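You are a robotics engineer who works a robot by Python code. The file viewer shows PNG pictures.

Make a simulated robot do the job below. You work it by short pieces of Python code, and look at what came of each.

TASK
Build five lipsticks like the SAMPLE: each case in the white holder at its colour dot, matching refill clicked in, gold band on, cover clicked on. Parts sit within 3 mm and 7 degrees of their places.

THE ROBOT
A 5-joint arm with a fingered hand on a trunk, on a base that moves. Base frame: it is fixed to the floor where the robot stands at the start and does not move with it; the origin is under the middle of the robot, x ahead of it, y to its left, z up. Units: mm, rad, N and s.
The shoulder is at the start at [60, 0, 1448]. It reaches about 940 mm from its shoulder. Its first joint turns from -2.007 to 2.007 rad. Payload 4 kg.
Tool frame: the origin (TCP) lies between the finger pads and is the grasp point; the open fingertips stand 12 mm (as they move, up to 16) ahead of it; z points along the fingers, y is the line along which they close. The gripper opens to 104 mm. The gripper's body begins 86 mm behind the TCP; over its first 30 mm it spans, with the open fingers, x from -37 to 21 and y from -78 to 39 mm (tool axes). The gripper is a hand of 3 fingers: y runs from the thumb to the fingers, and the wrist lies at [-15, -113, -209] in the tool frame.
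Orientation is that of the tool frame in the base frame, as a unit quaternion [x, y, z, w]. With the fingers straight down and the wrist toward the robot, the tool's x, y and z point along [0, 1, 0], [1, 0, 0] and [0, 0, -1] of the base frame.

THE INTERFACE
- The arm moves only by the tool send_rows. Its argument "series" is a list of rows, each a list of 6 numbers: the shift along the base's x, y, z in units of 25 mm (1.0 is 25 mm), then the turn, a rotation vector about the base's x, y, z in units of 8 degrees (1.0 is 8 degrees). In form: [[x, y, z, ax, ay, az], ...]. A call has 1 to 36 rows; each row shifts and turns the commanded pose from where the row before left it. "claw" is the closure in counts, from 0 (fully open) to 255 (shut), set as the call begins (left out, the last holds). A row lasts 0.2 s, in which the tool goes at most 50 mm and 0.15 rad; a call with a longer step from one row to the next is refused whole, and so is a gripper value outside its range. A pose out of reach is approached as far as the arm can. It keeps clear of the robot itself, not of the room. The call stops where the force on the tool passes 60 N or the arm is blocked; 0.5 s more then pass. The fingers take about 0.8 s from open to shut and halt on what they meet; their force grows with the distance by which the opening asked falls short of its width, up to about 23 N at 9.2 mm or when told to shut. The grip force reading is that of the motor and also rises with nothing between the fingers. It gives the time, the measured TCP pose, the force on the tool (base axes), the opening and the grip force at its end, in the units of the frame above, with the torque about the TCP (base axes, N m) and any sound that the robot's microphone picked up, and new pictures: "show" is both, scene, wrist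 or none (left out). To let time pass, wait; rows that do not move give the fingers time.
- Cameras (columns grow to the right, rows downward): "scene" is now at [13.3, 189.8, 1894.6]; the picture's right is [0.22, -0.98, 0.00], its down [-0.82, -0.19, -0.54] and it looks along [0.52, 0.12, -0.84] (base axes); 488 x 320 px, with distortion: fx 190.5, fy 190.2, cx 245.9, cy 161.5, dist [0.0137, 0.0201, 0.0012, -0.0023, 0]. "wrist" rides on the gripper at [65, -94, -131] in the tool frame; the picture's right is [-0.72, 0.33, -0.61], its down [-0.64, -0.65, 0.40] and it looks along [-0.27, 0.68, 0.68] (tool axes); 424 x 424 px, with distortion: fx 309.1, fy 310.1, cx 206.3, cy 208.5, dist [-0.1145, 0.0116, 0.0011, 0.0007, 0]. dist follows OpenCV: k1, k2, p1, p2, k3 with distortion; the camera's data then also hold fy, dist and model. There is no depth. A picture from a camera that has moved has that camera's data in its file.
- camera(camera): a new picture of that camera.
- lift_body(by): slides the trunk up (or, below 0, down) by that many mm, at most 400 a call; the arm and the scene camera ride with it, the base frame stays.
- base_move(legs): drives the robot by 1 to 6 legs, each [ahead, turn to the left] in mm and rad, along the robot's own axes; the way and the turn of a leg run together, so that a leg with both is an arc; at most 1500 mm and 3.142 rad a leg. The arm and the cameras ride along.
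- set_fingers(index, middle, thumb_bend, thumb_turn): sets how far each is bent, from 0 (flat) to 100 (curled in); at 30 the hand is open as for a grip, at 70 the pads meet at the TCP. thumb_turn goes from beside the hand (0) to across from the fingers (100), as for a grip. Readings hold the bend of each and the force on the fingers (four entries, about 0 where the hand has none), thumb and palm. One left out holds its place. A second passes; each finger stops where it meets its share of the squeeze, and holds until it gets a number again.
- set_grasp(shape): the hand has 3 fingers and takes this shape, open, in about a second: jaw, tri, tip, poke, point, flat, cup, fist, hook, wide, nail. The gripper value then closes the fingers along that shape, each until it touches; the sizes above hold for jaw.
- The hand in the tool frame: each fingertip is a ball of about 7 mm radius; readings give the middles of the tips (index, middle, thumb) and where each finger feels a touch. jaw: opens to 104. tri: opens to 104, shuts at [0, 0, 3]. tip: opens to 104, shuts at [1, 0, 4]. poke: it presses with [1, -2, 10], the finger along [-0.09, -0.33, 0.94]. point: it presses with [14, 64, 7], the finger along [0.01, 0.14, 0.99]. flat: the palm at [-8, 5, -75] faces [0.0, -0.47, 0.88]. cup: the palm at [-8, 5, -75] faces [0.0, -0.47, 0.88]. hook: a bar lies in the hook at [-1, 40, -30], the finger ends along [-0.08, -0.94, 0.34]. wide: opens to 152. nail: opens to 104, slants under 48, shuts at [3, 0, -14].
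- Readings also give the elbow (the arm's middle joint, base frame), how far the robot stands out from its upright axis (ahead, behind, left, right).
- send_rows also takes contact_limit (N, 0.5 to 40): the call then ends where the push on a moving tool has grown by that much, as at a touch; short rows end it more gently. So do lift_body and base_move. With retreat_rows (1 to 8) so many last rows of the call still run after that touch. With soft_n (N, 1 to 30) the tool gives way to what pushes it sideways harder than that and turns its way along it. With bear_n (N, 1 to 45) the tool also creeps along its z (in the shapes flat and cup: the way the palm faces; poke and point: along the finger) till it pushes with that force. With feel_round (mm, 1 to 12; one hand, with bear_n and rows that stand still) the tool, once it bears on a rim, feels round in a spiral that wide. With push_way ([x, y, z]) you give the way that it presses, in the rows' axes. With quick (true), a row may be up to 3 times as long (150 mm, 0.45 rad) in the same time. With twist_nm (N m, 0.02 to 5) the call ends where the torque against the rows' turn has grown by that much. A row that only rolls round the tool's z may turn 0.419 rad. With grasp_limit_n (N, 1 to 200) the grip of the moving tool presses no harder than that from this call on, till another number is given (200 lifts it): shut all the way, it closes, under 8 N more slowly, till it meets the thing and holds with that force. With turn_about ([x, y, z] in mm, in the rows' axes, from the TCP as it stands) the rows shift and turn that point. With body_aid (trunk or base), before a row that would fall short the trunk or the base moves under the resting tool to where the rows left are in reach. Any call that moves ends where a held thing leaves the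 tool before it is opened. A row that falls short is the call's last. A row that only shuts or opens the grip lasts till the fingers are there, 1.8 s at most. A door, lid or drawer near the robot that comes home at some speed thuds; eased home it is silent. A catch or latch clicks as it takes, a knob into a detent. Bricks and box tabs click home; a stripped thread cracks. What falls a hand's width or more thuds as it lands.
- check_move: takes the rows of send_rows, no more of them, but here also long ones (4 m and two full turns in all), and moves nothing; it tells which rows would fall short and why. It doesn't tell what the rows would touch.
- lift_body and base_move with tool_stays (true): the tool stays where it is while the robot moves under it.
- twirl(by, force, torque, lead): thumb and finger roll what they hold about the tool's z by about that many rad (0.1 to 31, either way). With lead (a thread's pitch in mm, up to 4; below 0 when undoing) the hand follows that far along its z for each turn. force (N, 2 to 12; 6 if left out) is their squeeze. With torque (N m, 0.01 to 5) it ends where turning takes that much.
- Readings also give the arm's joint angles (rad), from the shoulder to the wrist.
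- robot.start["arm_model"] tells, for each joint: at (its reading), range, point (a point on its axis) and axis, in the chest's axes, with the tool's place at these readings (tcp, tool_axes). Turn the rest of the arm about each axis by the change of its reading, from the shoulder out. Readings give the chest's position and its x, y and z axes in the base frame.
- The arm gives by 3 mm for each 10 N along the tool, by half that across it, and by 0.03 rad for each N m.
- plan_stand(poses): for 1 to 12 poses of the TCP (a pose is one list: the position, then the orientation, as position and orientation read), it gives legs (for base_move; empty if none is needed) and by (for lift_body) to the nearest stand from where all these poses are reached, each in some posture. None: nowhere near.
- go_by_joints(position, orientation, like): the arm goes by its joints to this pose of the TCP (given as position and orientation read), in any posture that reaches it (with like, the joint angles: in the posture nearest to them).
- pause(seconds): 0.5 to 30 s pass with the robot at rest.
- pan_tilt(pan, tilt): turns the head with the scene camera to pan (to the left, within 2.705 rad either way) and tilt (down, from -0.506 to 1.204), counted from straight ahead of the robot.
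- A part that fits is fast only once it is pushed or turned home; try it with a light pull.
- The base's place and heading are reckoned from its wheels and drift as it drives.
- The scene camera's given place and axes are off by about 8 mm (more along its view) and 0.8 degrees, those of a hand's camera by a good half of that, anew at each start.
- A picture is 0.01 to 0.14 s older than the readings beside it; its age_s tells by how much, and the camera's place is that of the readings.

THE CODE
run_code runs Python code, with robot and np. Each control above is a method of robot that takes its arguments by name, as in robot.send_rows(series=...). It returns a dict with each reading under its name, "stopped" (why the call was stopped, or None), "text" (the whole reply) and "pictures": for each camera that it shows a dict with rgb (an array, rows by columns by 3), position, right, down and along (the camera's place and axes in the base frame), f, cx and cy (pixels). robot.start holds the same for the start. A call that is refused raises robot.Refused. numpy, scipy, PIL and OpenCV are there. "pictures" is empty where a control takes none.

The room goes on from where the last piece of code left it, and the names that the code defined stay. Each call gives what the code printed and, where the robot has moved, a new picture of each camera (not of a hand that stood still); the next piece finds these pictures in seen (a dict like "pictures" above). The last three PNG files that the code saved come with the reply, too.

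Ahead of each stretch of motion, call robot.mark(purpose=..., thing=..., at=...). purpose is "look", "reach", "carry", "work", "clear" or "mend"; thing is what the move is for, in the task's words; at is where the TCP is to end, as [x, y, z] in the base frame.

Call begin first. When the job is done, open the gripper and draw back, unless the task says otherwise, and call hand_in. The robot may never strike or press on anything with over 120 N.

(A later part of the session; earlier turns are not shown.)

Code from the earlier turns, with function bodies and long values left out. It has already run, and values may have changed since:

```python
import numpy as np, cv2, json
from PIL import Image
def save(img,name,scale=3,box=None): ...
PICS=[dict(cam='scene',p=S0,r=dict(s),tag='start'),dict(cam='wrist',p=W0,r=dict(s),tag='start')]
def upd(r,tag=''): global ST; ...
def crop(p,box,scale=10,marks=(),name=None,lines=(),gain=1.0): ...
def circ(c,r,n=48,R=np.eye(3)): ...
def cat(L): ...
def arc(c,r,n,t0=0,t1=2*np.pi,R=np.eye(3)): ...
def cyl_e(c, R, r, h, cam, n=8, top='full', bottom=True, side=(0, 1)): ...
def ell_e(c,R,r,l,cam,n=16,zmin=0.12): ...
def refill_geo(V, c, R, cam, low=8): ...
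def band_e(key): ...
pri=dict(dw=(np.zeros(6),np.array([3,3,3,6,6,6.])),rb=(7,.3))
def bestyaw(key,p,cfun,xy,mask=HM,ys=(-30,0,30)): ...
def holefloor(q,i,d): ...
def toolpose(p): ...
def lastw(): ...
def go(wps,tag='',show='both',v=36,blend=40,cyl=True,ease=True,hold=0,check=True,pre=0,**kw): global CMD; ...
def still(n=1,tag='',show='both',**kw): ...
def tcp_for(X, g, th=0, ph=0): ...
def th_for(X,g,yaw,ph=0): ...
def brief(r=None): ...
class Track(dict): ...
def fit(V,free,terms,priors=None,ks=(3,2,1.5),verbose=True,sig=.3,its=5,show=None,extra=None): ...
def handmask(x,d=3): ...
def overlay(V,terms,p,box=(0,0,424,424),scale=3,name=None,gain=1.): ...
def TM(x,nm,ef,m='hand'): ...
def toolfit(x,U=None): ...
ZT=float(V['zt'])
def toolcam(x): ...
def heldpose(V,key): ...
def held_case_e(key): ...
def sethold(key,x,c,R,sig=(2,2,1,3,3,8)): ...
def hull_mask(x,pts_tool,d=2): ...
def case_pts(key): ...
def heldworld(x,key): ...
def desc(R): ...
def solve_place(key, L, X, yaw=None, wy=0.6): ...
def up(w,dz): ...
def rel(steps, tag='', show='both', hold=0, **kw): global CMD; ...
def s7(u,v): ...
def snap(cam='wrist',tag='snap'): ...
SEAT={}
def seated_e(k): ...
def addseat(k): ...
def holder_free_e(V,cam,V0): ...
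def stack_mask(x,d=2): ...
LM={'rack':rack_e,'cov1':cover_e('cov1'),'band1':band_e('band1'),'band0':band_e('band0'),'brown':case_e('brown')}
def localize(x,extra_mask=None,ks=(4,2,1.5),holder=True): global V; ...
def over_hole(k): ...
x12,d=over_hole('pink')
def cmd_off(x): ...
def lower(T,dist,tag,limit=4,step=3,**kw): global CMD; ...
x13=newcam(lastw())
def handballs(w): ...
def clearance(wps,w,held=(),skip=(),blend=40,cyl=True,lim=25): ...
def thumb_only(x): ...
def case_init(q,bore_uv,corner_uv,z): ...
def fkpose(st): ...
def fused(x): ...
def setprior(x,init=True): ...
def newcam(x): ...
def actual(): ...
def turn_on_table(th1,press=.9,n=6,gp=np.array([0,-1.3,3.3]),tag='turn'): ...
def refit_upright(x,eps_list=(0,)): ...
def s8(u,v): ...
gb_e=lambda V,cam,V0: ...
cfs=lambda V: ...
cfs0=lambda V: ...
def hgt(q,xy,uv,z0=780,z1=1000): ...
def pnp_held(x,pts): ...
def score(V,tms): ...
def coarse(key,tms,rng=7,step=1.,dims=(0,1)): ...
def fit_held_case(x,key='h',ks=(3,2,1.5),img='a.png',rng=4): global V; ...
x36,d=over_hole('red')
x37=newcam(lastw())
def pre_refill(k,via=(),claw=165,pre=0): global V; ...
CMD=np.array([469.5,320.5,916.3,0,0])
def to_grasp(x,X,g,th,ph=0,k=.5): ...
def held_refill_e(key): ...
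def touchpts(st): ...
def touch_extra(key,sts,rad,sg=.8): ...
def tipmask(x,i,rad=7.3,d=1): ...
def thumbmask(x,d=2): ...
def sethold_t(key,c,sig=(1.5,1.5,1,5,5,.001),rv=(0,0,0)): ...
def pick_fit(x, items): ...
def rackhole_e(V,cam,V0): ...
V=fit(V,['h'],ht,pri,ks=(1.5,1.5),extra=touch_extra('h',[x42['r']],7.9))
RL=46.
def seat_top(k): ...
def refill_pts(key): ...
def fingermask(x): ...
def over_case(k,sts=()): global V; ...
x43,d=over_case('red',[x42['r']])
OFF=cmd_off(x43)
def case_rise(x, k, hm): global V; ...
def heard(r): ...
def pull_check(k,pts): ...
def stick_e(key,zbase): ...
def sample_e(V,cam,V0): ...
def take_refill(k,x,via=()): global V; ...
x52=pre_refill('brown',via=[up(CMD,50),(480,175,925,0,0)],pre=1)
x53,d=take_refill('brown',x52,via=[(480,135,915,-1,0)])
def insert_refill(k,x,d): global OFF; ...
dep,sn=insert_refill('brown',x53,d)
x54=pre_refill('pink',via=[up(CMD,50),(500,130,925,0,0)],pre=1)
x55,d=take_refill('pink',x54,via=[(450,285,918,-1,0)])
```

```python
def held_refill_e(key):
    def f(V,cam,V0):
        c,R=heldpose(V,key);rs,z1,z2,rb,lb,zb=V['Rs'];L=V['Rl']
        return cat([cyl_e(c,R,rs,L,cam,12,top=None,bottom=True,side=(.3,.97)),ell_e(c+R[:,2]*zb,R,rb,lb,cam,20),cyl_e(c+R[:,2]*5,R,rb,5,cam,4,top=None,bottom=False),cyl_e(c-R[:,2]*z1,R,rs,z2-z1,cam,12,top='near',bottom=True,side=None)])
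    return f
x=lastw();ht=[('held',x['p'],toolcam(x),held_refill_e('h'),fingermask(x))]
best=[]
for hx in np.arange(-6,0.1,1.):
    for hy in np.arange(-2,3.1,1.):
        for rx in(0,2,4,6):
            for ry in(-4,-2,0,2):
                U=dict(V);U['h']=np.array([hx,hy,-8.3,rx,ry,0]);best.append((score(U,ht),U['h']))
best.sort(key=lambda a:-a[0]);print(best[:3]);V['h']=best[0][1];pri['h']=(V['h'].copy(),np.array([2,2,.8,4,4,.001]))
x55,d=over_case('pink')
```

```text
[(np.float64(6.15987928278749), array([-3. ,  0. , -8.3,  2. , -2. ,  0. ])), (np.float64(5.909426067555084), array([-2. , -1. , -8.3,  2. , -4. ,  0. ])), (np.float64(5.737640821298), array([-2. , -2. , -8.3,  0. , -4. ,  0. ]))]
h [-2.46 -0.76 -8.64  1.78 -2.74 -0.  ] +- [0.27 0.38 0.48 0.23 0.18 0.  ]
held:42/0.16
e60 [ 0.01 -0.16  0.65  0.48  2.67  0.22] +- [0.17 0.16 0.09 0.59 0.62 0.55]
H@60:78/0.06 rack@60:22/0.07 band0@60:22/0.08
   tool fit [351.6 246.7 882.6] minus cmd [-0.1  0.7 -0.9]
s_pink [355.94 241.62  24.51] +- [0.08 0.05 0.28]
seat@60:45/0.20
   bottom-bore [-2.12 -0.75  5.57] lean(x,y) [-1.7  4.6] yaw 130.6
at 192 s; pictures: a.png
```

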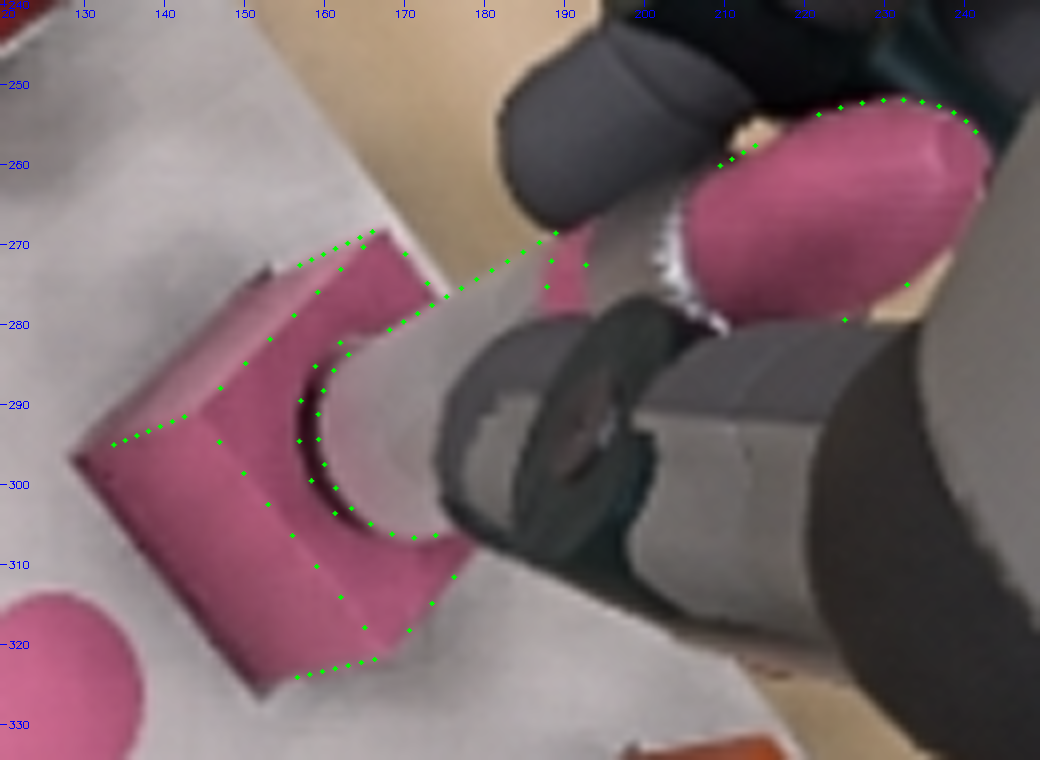

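```python
OFF=cmd_off(x55)
T=solve_place('h',RL,seat_top('pink')+[0,0,4.2])-OFF
r=rel([(T-CMD)/2]*2,'adj_rpink',hold=1)
x56,d=over_case('pink',[x55['r']])
if np.hypot(*d[:2])<2.2:
    dep,sn=insert_refill('pink',x56,d)
    if sn: pull_check('pink',refill_pts('h')[:17])
```

```text
plan [355.2 244.6 881.7] [2.7 1.8] lean(x,y) [-0. -0.] yaw 123.5
t 193.1 P [355.0, 244.8, 882.0] th,ph [2.6 1.6] yaw 33.7 F [0.1, 0.1, 0.4] M [0.04, 0.0, 0.02] w 7.1 gf 10.7 stop None
    ['touch: [[3.6, 5.0, 4.3], [-7.8, 5.8, 3.7], [-2.5, -8.3, 3.1]]']
   ff [7.8, 3.1, 0.0, 0.0, 8.7, 0.0]
   cam-derived [354.6 244.1 882.8   2.5   1.7] minus cmd [-0.8  0.3  0.2 -0.  -0.3]
h [-2.67 -0.5  -8.37  1.94 -2.57 -0.  ] +- [0.24 0.34 0.42 0.22 0.17 0.  ]
held:42/0.20
e61 [-0.9   1.73  0.4   5.09 -1.46 -7.07] +- [0.17 0.15 0.09 0.51 0.6  0.57]
H@61:76/0.12 rack@61:30/0.08 band1@61:10/0.15 band0@61:22/0.10
   tool fit [355.1 244.8 882.5] minus cmd [-0.2  0.9 -0.1]
s_pink [355.97 241.56  24.57] +- [0.07 0.04 0.26]
seat@61:47/0.17
   bottom-bore [0.16 0.1  4.81] lean(x,y) [0.  0.3] yaw 124.2
corr [-0.22  0.13]
t 195.5 P [354.4, 244.7, 858.9] th,ph [2.6 1.7] yaw 33.8 F [-1.5, 0.6, 1.8] M [0.0, -0.01, -0.01] w 7.7 gf 15.1 stop stopped in row 9: the force on the tool changed by as much as was asked; the commanded pose now lies on the row's line, as far along as the tool got
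    ['touch: [[1.7, 4.3, 2.4], [-8.2, 5.3, 2.6], [-1.9, -9.0, 2.7]]', 'heard: snap', "stopped in row 9: the force on the tool changed by as much as was asked; the commanded pose now lies on the row's line, as far along as the tool got"]
   ff [13.6, 7.7, 0.0, 0.1, 12.5, 0.0]
   cam-derived [354.1 244.5 859.6   2.6   1.7] minus cmd [-1.   0.5  4.6  0.1 -0.3]
   depth 18.1 ['heard: snap']
t 196.4 P [354.8, 244.4, 863.4] th,ph [2.6 1.7] yaw 33.8 F [-0.2, -0.1, -0.1] M [0.01, -0.01, -0.01] w 6.2 gf 10.7 stop None
    ['touch: [[2.9, 4.1, 3.1], [-8.1, 5.6, 4.3], [-1.8, -7.7, 2.7]]']
   ff [8.4, 4.2, 0.1, 0.0, 8.6, 0.0]
   cam-derived [354.2 244.6 863.9   2.6   1.7] minus cmd [-0.9  0.6  0.5  0.1 -0.3]
   case rise (score,mm) [(np.float64(4.42), 0.18), (np.float64(4.24), 0.55)]
   case rise (score,mm) [(np.float64(4.43), 2.28), (np.float64(4.44), 2.48)]
at 197 s; pictures: scene, wrist, a.png
```

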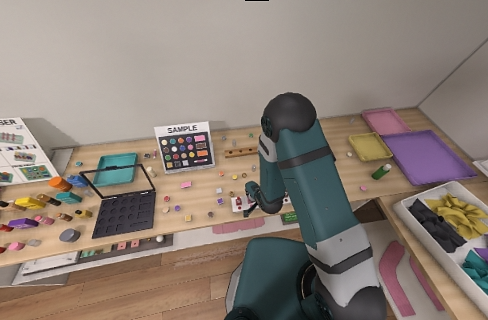

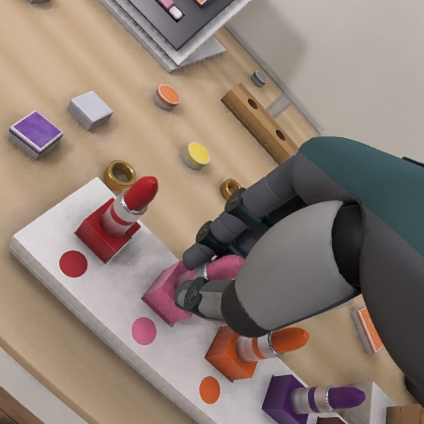

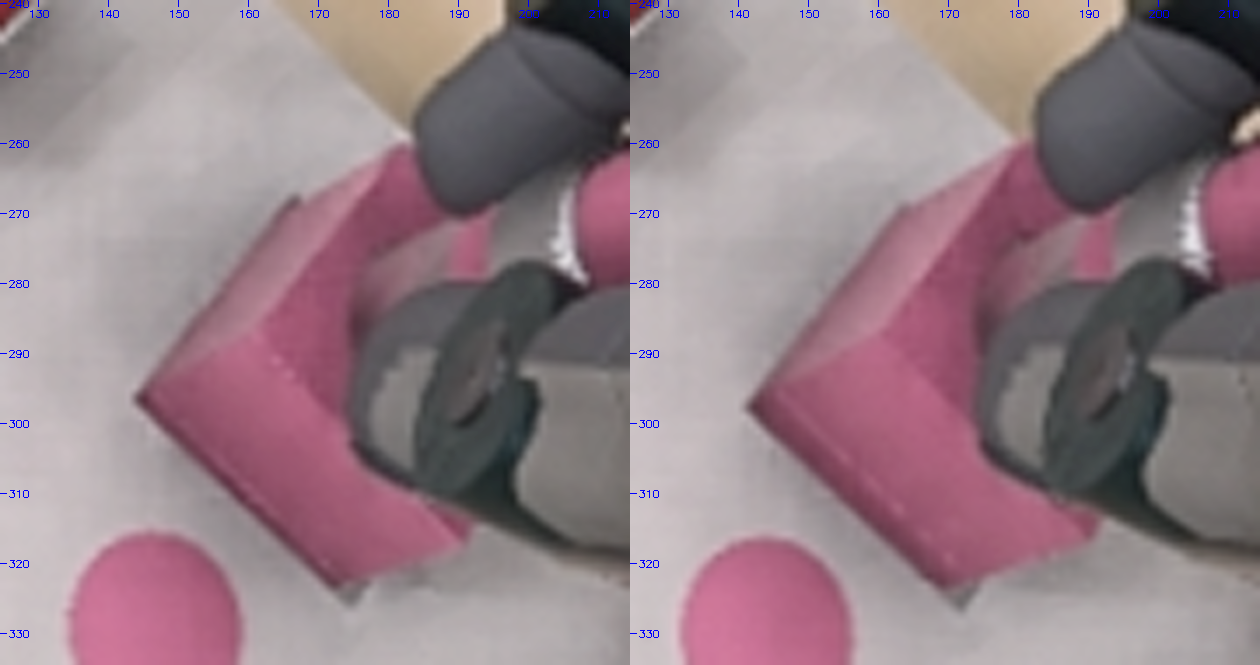

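```python
r=rel([(0,0,-1.8),(0,0,-1.6)],'down',show='none')
SEAT['pink']=1
gb=np.array([-2.3,0,3.5]);PHB=1.8
Pg=tcp_for(np.r_[V['band1'],ZT+7.5],gb,0,PHB);T=np.r_[Pg,0,PHB]
wps=[up(CMD,50),(430,290,915,0,PHB),up(T,70),up(T,24)];clearance(wps+[T],38,blend=26)
robot.mark(purpose='reach',thing='gold band',at=Pg.round(1).tolist())
r=go(wps,'pre_band1',v=30,blend=26,claw=160,pre=1);x57=newcam(lastw())
save(x57['p']['rgb'],'b.png',2)
robot.mark(purpose='look',thing='fifth gold band',at=CMD[:3].round(1).tolist())
r=upd(robot.pan_tilt(pan=-1.15,tilt=0.8),'pan');sR=PICS[-1]
save(sR['p']['rgb'],'a.png',3)
```

```text
t 197.2 P [354.8, 245.3, 859.9] th,ph [2.6 1.7] yaw 33.8 F [-0.1, 0.3, 1.8] M [0.0, 0.0, 0.0] w 6.6 gf 10.8 stop None
    ['touch: [[3.2, 4.6, 2.7], [-8.2, 5.9, 3.9], [-2.1, -7.9, 3.0]]']
   ff [8.8, 4.1, 0.0, 0.0, 8.9, 0.1]
   clearance {'seat_pink': 11.3, 'stick_pink': 9.9}
t 200.6 P [487.7, 310.0, 833.8] th,ph [0.1 1.6] yaw 34.1 F [-0.1, 0.0, -1.0] M [0.0, 0.0, 0.01] w 37.5 gf 0.0 stop None
   cam-derived [488.  308.7 834.3   0.1   1.6] minus cmd [-1.5 -0.4 -0.7  0.1 -0.2]
at 203 s; pictures: scene, wrist, b.png, a.png
```

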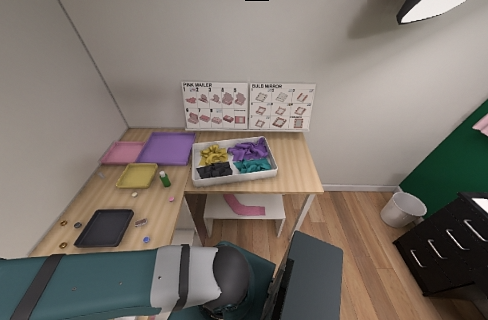

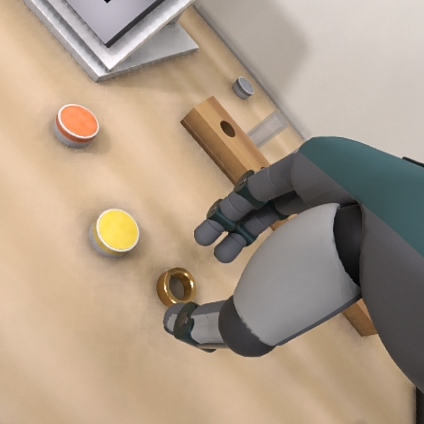

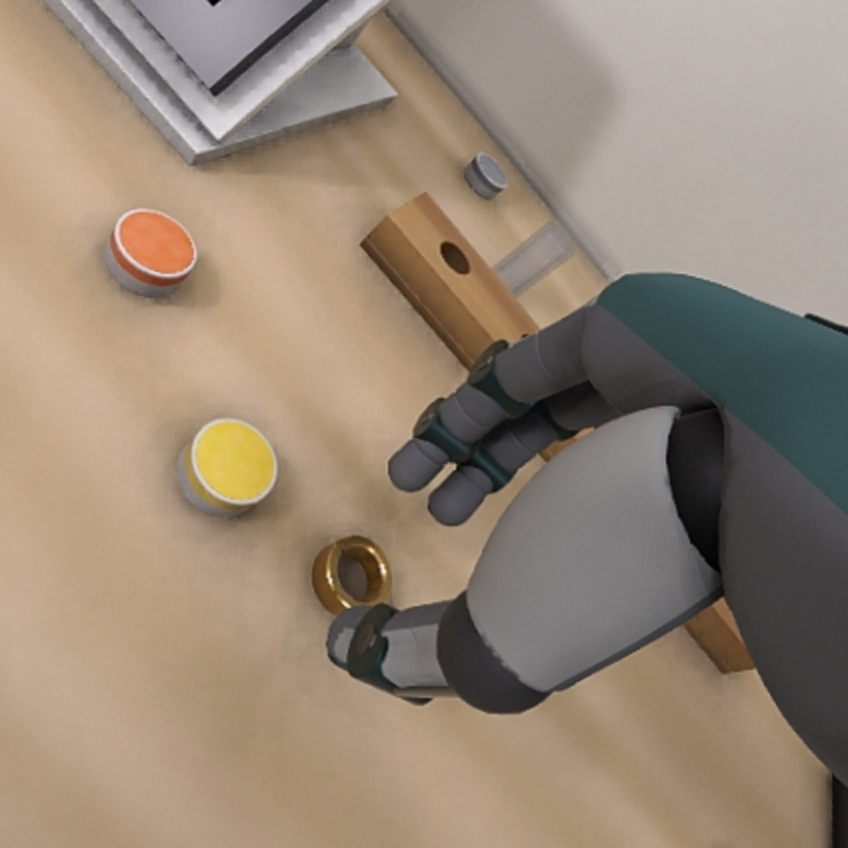

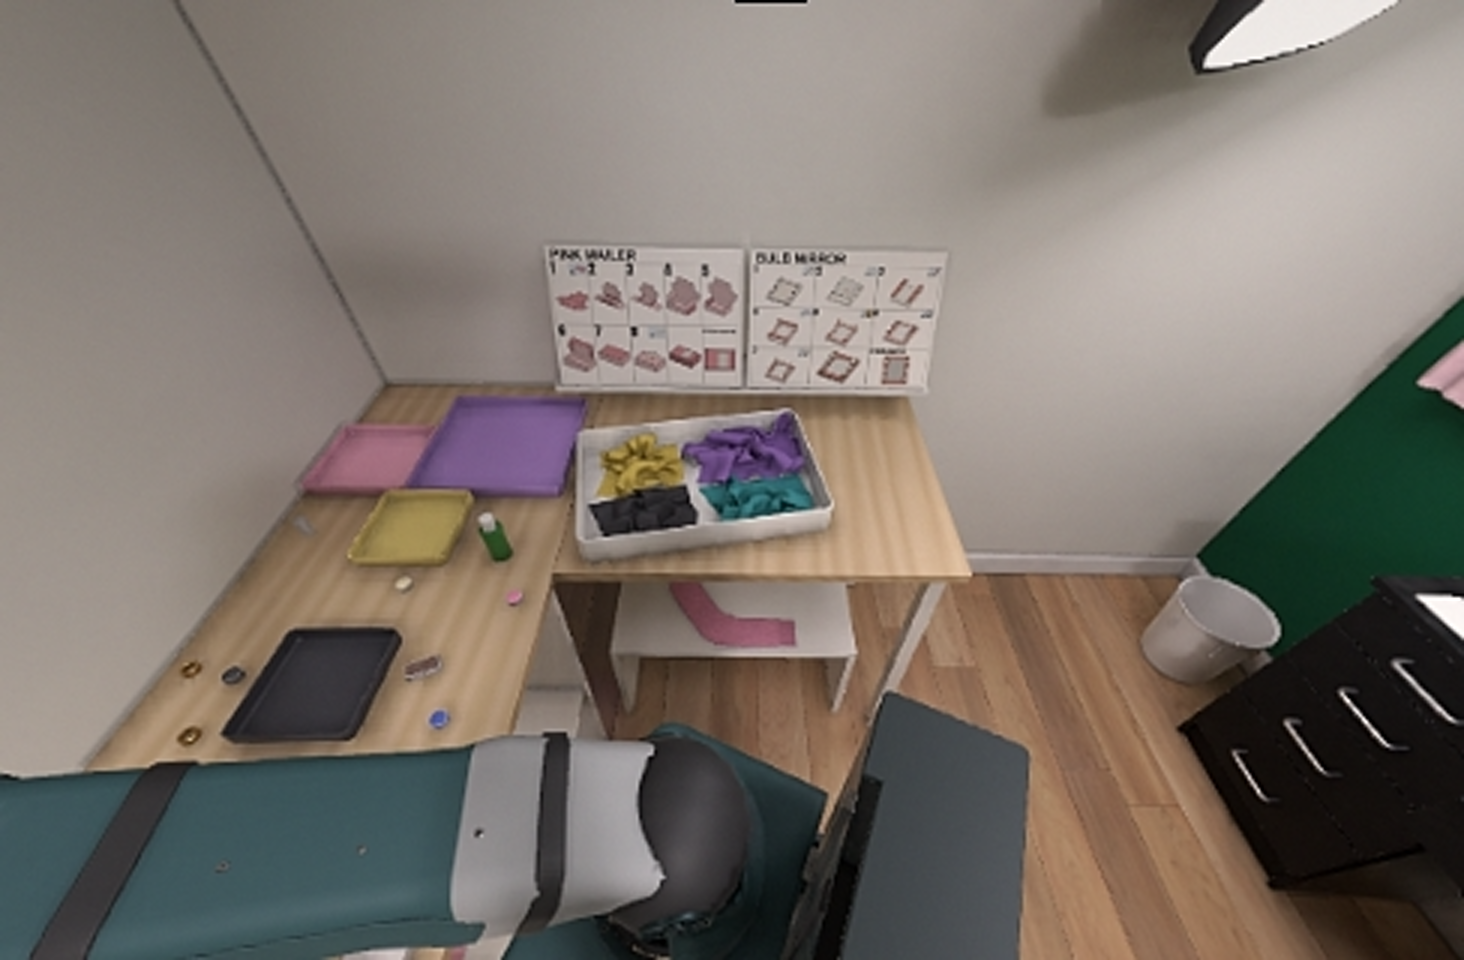

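```python
crop(sR['p'],(50,120,200,255),9,name='b.png')
r=upd(robot.pan_tilt(pan=0.25,tilt=1.0),'pan')
LM.pop('band1');localize(x57,holder=False)
def band_geo(V,c,R,cam):
    ro,h,ri=V['Bs'];d=R.T@(cam-c);a=np.arctan2(d[1],d[0])
    return cat([cyl_e(c,R,ro,h,cam,10,top='far',side=None),arc(c,ri,10,a-1.3,a+1.3,R),arc(c-R[:,2]*h,ri,6,a+np.pi-.7,a+np.pi+.7,R)])
tm=[TM(x57,'b',band_e('band1'),thumbmask(x57))]
U=fit(V,['band1'],tm,pri,ks=(2,1.5));print(V['band1'],V['Bs'])
tm2=tm+[TM(x_,'b0',band_e('band0'),x_['m']|stack_mask(x_)) for x_ in(x36,x37,x12,x13,x43)]
U=fit(V,['band1','band0','Bs'],tm2,pri,ks=(2,1.5))
Image.fromarray(np.hstack([overlay(U,tm2,x57['p'],(150,262,205,312),12),overlay(U,tm2,x37['p'],(153,183,208,233),12)])).save('a.png')
```

```text
e64 [-0.32 -0.42 -0.9   1.04  0.54  0.22] +- [0.3  0.32 0.49 1.01 1.   0.69]
rack@64:25/0.05
   tool fit [488.2 309.3 835.2] minus cmd [-1.2  0.2  0.2]
band1 [490.78 306.87] +- [0.06 0.08]
b@64:29/0.26
[490.84080039 307.27725555] [11.98923909  9.05133334  8.76665202]
band1 [490.75 306.93] +- [0.09 0.08]
band0 [373.78 340.67] +- [0.08 0.05]
Bs [11.94  9.11  8.6 ] +- [0.06 0.18 0.06]
b@64:29/0.18 b0@36:36/0.12 b0@37:36/0.11 b0@12:26/0.11 b0@13:24/0.14 b0@43:31/0.11
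at 204 s; pictures: scene, wrist, b.png, a.png
```

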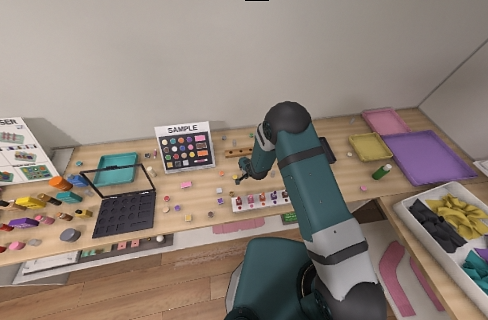

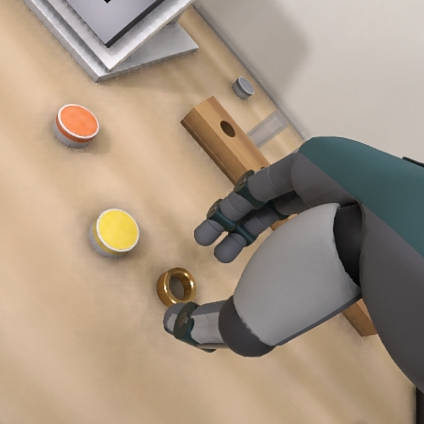

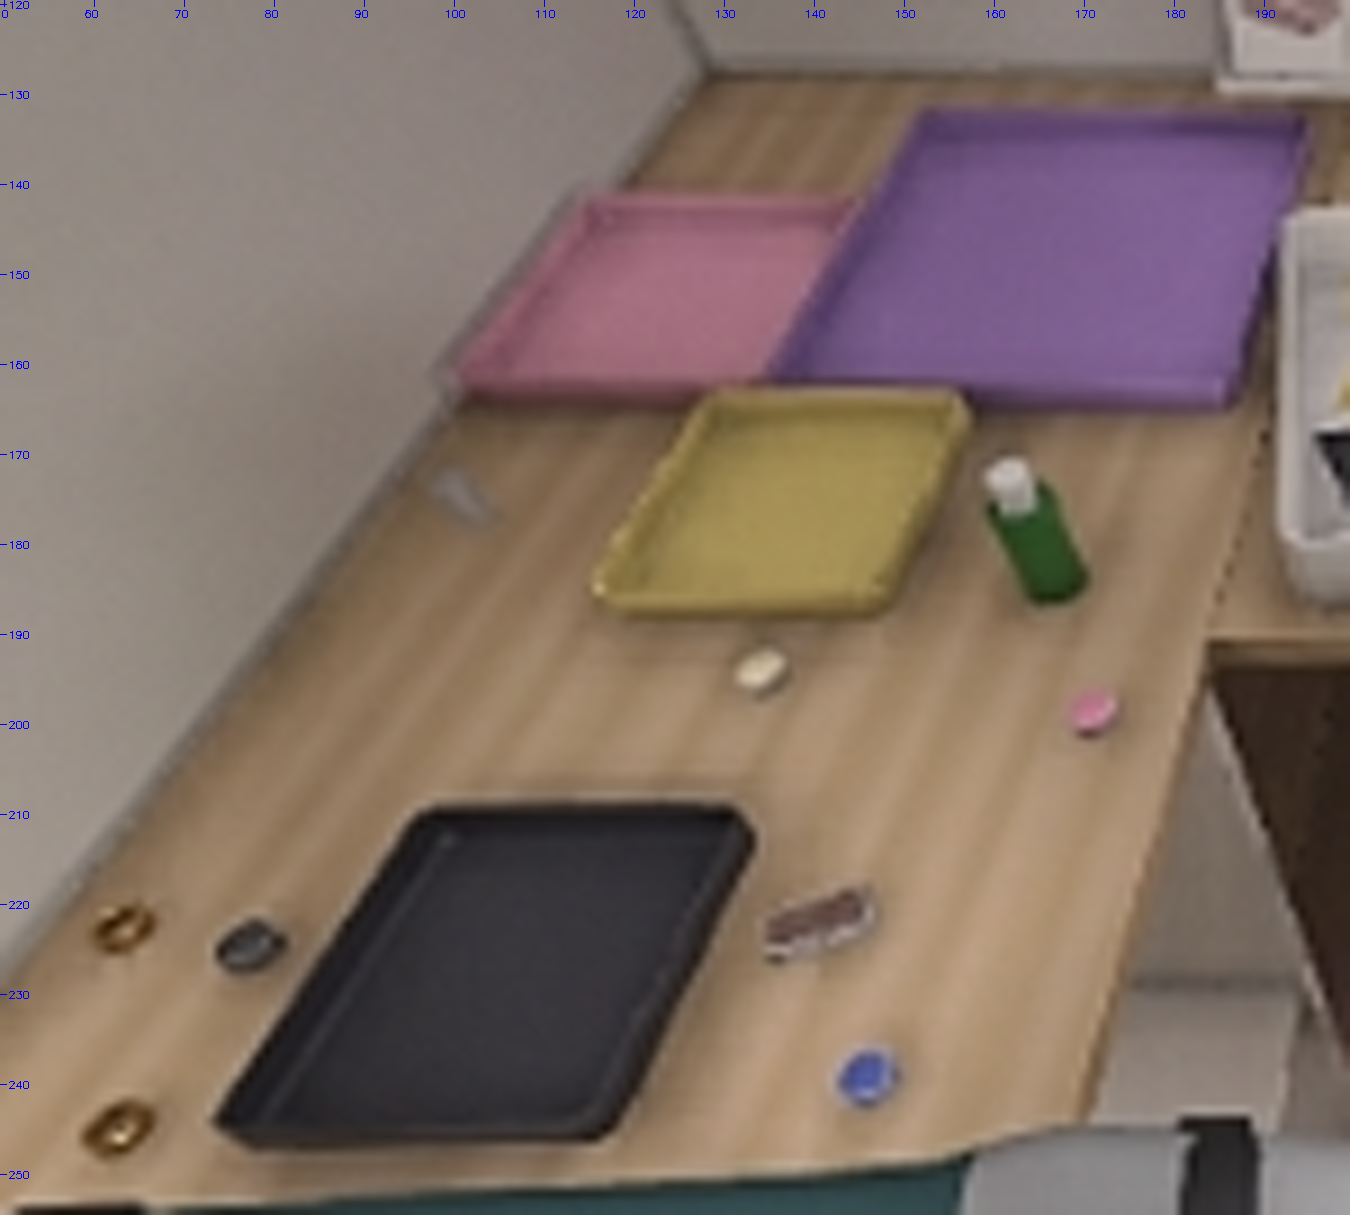

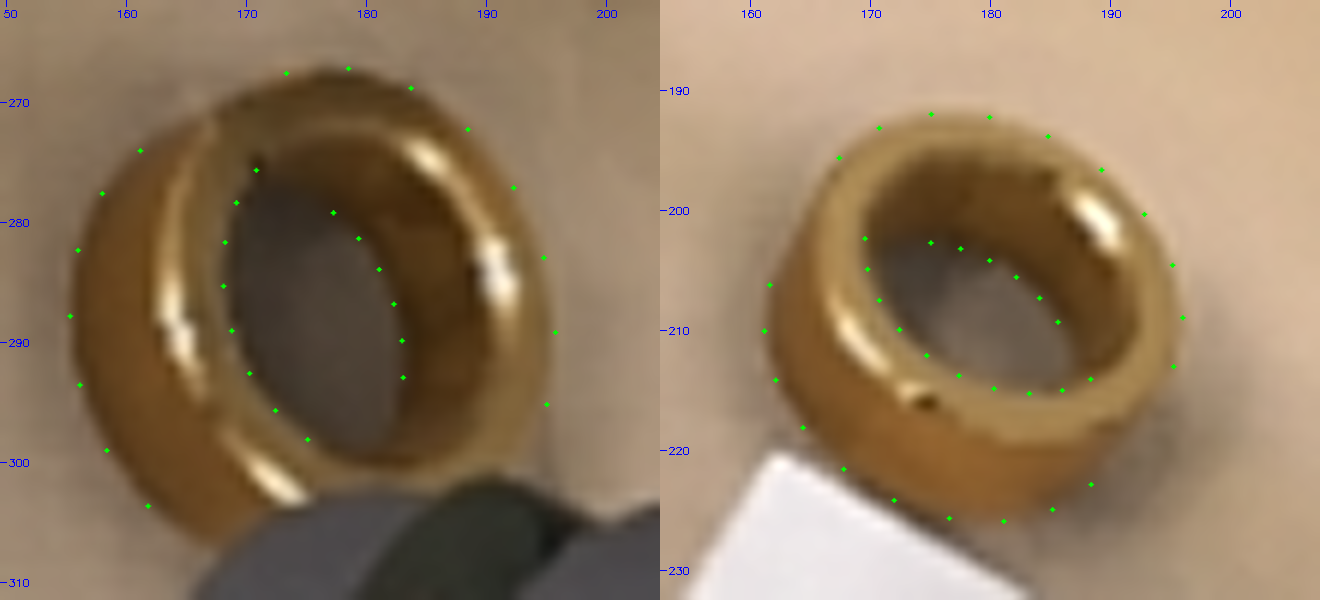

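```python
V['band1']=U['band1'];V['Bs']=U['Bs'];V['band0']=U['band0'];BH=float(V['Bs'][1])
def grip_band(key,x,th=0,ph=PHB):
    global OFF
    T=to_grasp(x,np.r_[V[key],ZT+7.3],gb,th,ph,k=.7);OFF=cmd_off(x)
    dz=T[2]-CMD[2];d0=T-CMD;d0[2]=dz+12
    r=rel([d0/2,d0/2,(0,0,-4),(0,0,-4),(0,0,-3),(0,0,-2),(0,0,-1.5)],'at_'+key,contact_limit=2,show='wrist')
    if r['stopped']: CMD[2]=actual()[2]-OFF[2]
    r=still(2,'grip_'+key,claw=255,grasp_limit_n=6);return newcam(lastw())
robot.mark(purpose='reach',thing='gold band',at=[489,309,811])
x58=grip_band('band1',x57);crop(x58['p'],(150,225,260,335),8,name='a.png',gain=1.3)
```

```text
Pg [489.4 308.8 810.8] off [-1.2  0.2  0.2]
t 206.3 P [489.9, 308.2, 812.9] th,ph [0.  1.5] yaw 34.1 F [0.3, -0.5, 0.1] M [-0.05, -0.01, -0.02] w 37.9 gf 0.1 stop stopped in row 6: the force on the tool changed by as much as was asked; the commanded pose now lies on the row's line, as far along as the tool got
    ['touch: [-, -, [3.0, -31.4, 12.0]]', "stopped in row 6: the force on the tool changed by as much as was asked; the commanded pose now lies on the row's line, as far along as the tool got"]
   ff [0.0, 0.0, 0.0, 0.1, 0.5, 0.1]
   cam-derived [489.2 308.3 813.6   0.    1.6] minus cmd [-1.  -0.3  5.5  0.  -0.2]
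t 207.8 P [489.9, 308.2, 812.7] th,ph [0.  1.5] yaw 34.1 F [0.7, 0.1, -0.2] M [0.01, -0.02, 0.05] w 17.4 gf 4.5 stop None
    ['mean force: [-0.24, -0.01, 1.03]', 'touch: [[3.5, 12.0, 4.2], [-8.3, 10.5, 3.2], [0.9, -9.6, 3.2]]']
   tips [[6.6, 15.9, 3.8], [-12.1, 16.3, 3.9], [-0.3, -16.2, 3.4]] ff [2.9, 1.8, 0.1, 0.0, 3.9, 0.0] bend [63.0, 64.0, 63.0, 100.0]
   cam-derived [489.  308.1 813.4   0.    1.6] minus cmd [-1.2 -0.5  0.   0.  -0.2]
at 208 s; pictures: scene, wrist, a.png
```

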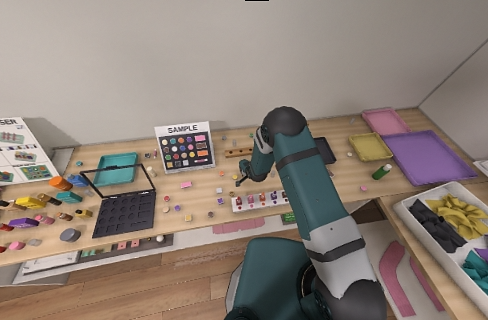

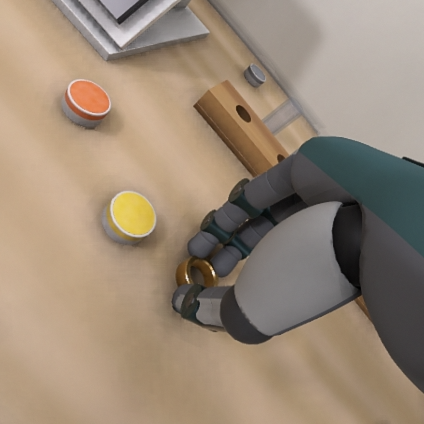

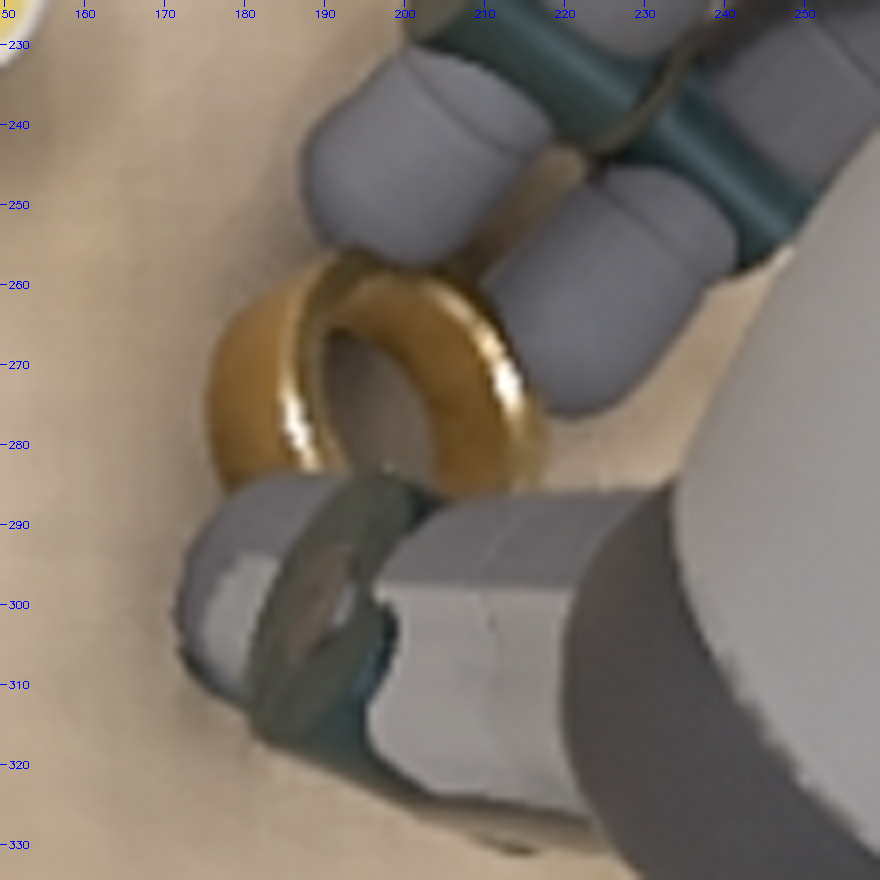

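```python
def held_band_e(key):
    def f(V,cam,V0):
        c,R=heldpose(V,key);ro,h,ri=V['Bs'];d=R.T@(cam-c);a=np.arctan2(d[1],d[0])
        return cat([cyl_e(c,R,ro,h,cam,18,top='far',side=None),arc(c,ri,14,a-1.3,a+1.3,R),arc(c-R[:,2]*h,ri,10,a+np.pi-.75,a+np.pi+.75,R)])
    return f
def fit_held_band(x,rng=3,img='a.png',sts=()):
    global V
    ht=[('held',x['p'],toolcam(x),held_band_e('h'),thumbmask(x,1)|tipmask(x,0,6.5,0))]
    if rng: coarse('h',ht,rng,.75)
    V=fit(V,['h'],ht,pri,ks=(2,1.5,1.2),extra=touch_extra('h',[x['r']]+list(sts),11.2,1.));c,R=heldworld(x,'h');print('   held top',c.round(1),desc(R))
    if img: overlay(V,ht,x['p'],(160,235,240,305),10,img,gain=1.2)
    return ht
sethold('h',x58,np.r_[V['band1'],ZT+BH],np.eye(3),sig=(2,2,.6,4,4,.001));print(V['h']);fit_held_band(x58,img='b.png')
robot.mark(purpose='carry',thing='gold band',at=[378,190,852])
r=rel([(0,0,4),(0,0,8),(0,0,8)],'lift_band1',hold=1);print(r['fingertips'])
x59=newcam(lastw());pri['h']=(V['h'].copy(),np.array([2,2,1,6,6,.001]));fit_held_band(x59)
```

```text
[-1.95485097  0.66681197  4.31385776  0.          0.          0.        ]
   coarse h [-0.75 -1.5 ] 4.78
h [-3.08 -0.13  5.24 -0.63  3.01  0.  ] +- [0.22 0.34 0.46 1.01 0.75 0.  ]
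held:21/0.23
   held top [490.7 305.6 808.2] lean(x,y) [ 1.2 -2.8] yaw 0.1
t 209.1 P [490.1, 309.1, 833.1] th,ph [0.  1.5] yaw 34.1 F [-0.1, -0.5, -0.9] M [0.0, 0.02, 0.0] w 17.3 gf 5.1 stop None
    ['touch: [[2.8, 10.6, 3.9], [-8.6, 11.3, 2.9], [1.3, -10.7, 2.7]]']
   ff [3.2, 2.8, 0.0, 0.1, 4.9, 0.1]
   cam-derived [489.1 308.7 833.2   0.    1.6] minus cmd [-1.1  0.1 -0.2  0.  -0.2]
[[6.1, 15.6, 4.5], [-10.7, 15.2, 4.0], [-0.3, -16.2, 3.4]]
   coarse h [0.  1.5] 5.22
h [-3.17  1.02  4.99 -2.24  0.35  0.  ] +- [0.22 0.34 0.47 0.65 0.58 0.  ]
held:32/0.07
   held top [491.9 306.8 828.2] lean(x,y) [-1.6 -1.5] yaw -0.0
at 209 s; pictures: scene, wrist, b.png, a.png
```

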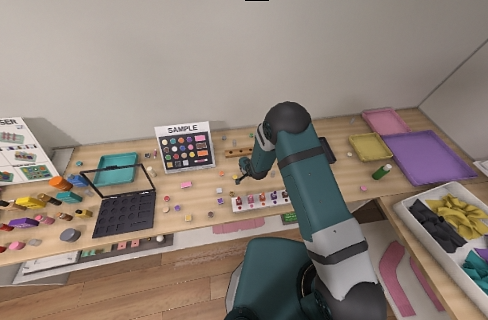

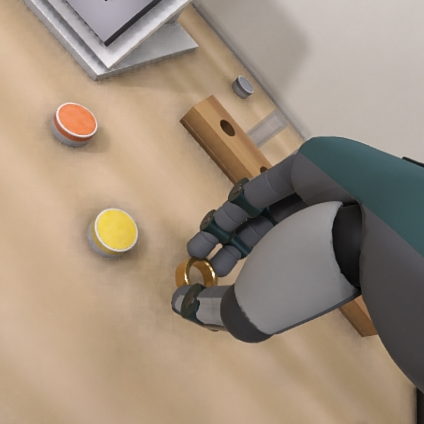

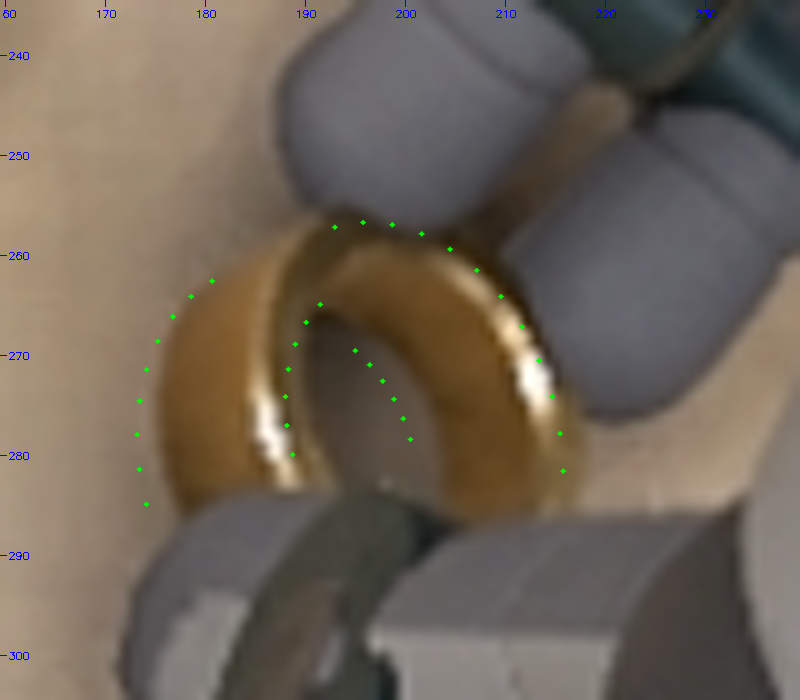

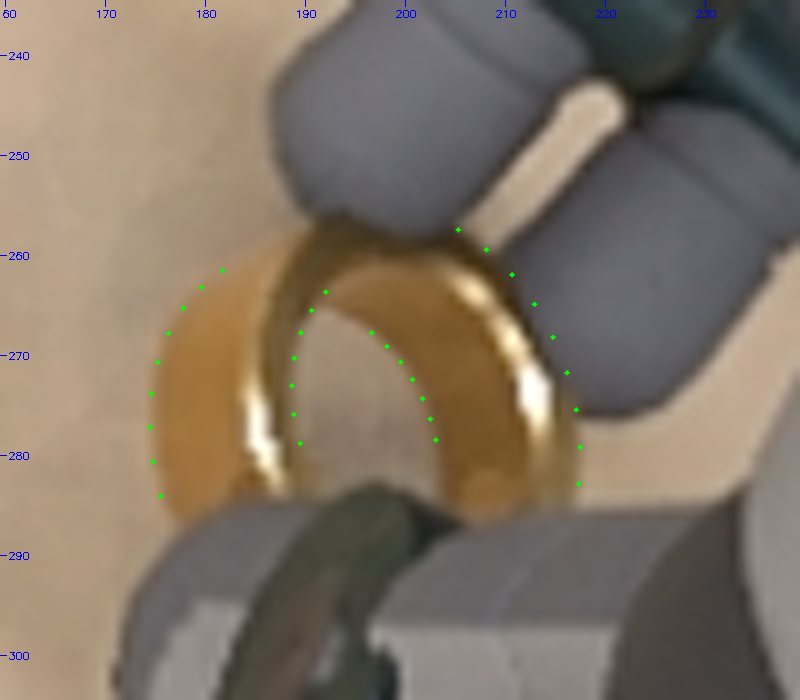

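```python
ZC=float(V['H'][3]+V['sz']);TIPZ=ZC+28.4+20.5
def lipstick_e(k):
    se=seated_e(k)
    return lambda V,cam,V0: cat([se(V,cam,V0)[0][:-16],se(V,cam,V0)[1][:-16]] if False else [tuple(a[:-16] for a in se(V,cam,V0)),refill_geo(V,np.r_[V['s_'+k][:2],V['H'][3]+V['sz']+28.4],np.eye(3),cam)])
def band_pts(key):
    c,R=heldpose(V,key);return np.vstack([circ(c,12,16,R),circ(c-R[:,2]*BH,12,16,R)])
def over_stick_band(k,sts=()):
    global V
    x=newcam(lastw());pri['h']=(V['h'].copy(),np.array([2,2,.8,6,6,.001]));ht=fit_held_band(x,rng=0,img=None,sts=sts)
    hm=hull_mask(x,band_pts('h'),d=1);localize(x,hm)
    tm=[TM(x,'stick',lipstick_e(k),x['m']|hm)];pr=dict(pri);pr['s_'+k]=(V['s_'+k].copy(),np.array([.7,.7,2.]))
    V=fit(V,['s_'+k],tm,pr,ks=(2.5,1.5,1.2))
    c,R=heldworld(x,'h');d=c-R[:,2]*BH/2-np.r_[V['s_'+k][:2],ZC+BH/2];print('   band-axis',d.round(2),desc(R))
    overlay(V,ht+tm,x['p'],(110,235,240,335),8,'a.png');return x,d
T=solve_place('h',BH,np.r_[V['s_orange'][:2],TIPZ+1])
wps=[up(CMD,75)+[-10,-10,0,0,0],up(T,24),T];clearance(wps,20,held=[(-3,1,8,12)],blend=24)
r=go(wps,'over_b1',v=28,blend=24,hold=1);print(r['fingertips'])
x60,d=over_stick_band('orange')
```

```text
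plan [376.7 192.8 903.9] [-0.3 -0.6] lean(x,y) [0. 0.] yaw -4.5
   clearance {'stick_orange': -1.8}
t 211.5 P [377.6, 193.1, 903.0] th,ph [-0.3 -0.8] yaw 29.3 F [-0.7, -0.4, 0.0] M [0.02, -0.01, -0.02] w 16.6 gf 5.9 stop None
    ['touch: [[3.6, 11.3, 3.3], [-8.0, 10.9, 4.0], [-0.2, -10.6, 2.7]]']
   cam-derived [376.6 193.  903.   -0.3  -0.8] minus cmd [-0.2  0.3 -1.   0.  -0.1]
[[6.9, 14.8, 4.3], [-10.7, 15.2, 4.0], [-0.3, -16.2, 3.4]]
h [-3.3   1.41  5.23 -0.86 -1.1   0.  ] +- [0.21 0.33 0.45 0.71 0.57 0.  ]
held:31/0.11
   held top [379.4 190.8 897.7] lean(x,y) [0.6 2. ] yaw -4.6
e67 [-0.31 -0.51 -0.83  2.53 -0.2   0.27] +- [0.16 0.13 0.08 0.4  0.53 0.37]
H@67:91/0.07 rack@67:50/0.05 cov1@67:21/0.13 band0@67:12/0.06
   tool fit [376.7 194.1 903.3] minus cmd [-0.   1.4 -0.7]
s_orange [378.89 190.59  23.58] +- [0.06 0.04 0.3 ]
stick@67:65/0.19
   band-axis [ 0.57  1.17 48.98] lean(x,y) [0.6 1.9] yaw -4.6
at 212 s; pictures: scene, wrist, a.png
```

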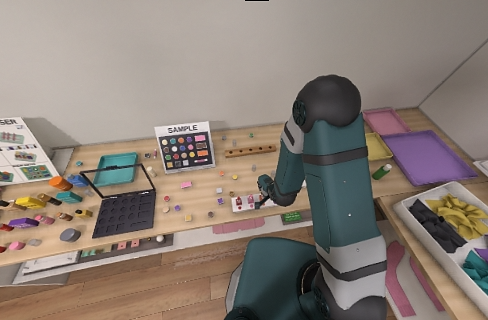

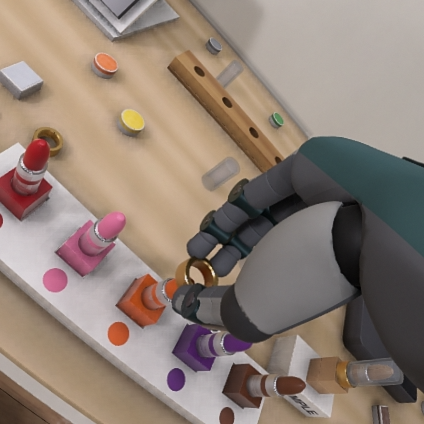

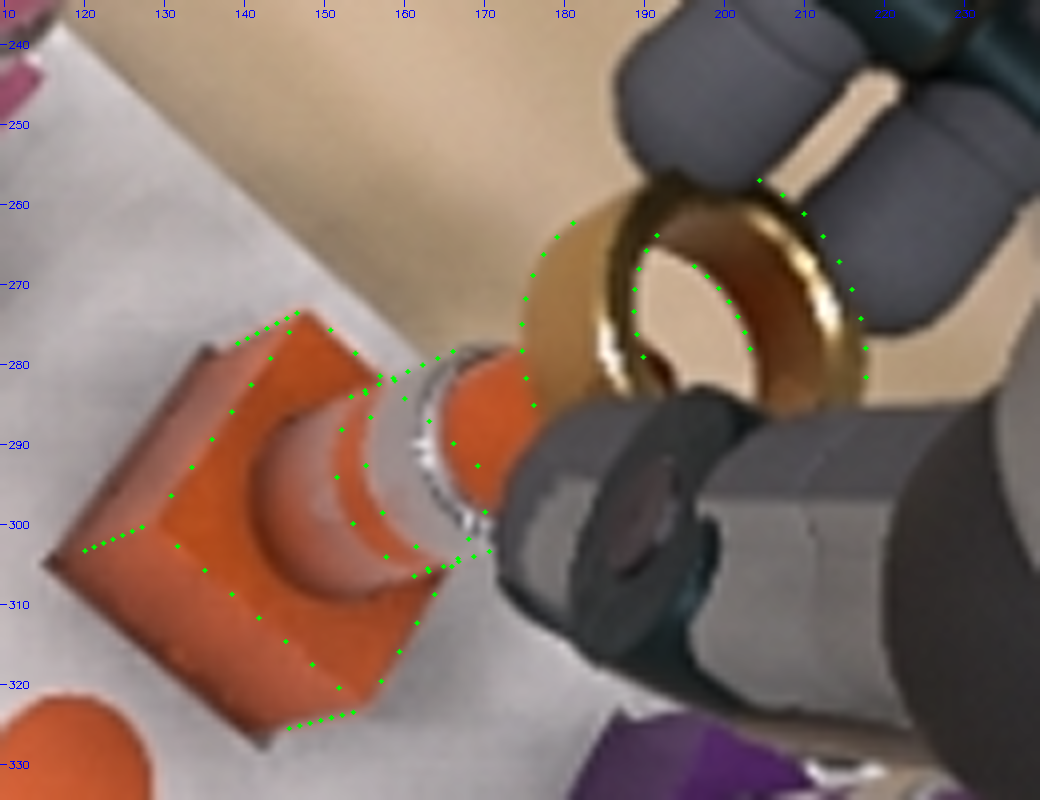

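```python
def lower_band(k,x):
    global OFF
    OFF=cmd_off(x);o=OFF.copy();o[:2]*=.8
    T=solve_place('h',BH/2,np.r_[V['s_'+k][:2],TIPZ-4+BH/2])-o
    z0=toolfit(x)[0][2]-(heldworld(x,'h')[0][2]-BH-ZC)
    r=rel([T-CMD]+[(0,0,-4)]*5+[(0,0,-5)]*4+[(0,0,-3),(0,0,-2),(0,0,-2),(0,0,-2)],'on_b'+k,contact_limit=3)
    a=actual();print('   gap to case top (if no slip)',round(a[2]-z0,1),heard(r))
    if r['stopped']: CMD[2]=a[2]-OFF[2]-.3
    x=newcam(lastw());crop(x['p'],(130,215,270,335),7,name='a.png',gain=1.2);return x
x61=lower_band('orange',x60)
```

```text
plan [376.1 192.8 899.2] [1.1 0.8] lean(x,y) [-0.  0.] yaw -6.6
t 213.6 P [375.1, 191.8, 880.0] th,ph [1.2 0.6] yaw 27.1 F [-0.8, -0.1, -0.1] M [0.0, -0.01, -0.01] w 16.8 gf 5.8 stop stopped in row 8: the force on the tool changed by as much as was asked; the commanded pose now lies on the row's line, as far along as the tool got
    ['touch: [[3.0, 11.2, 3.8], [-8.5, 11.1, 4.4], [-0.1, -10.0, 3.7]]', "stopped in row 8: the force on the tool changed by as much as was asked; the commanded pose now lies on the row's line, as far along as the tool got"]
   ff [3.4, 3.1, 0.1, 0.1, 5.3, 0.0]
   cam-derived [374.9 191.7 879.9   1.2   0.6] minus cmd [-1.2  0.1 29.   0.2 -0.2]
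   gap to case top (if no slip) 25.7 []
at 214 s; pictures: scene, wrist, a.png
```

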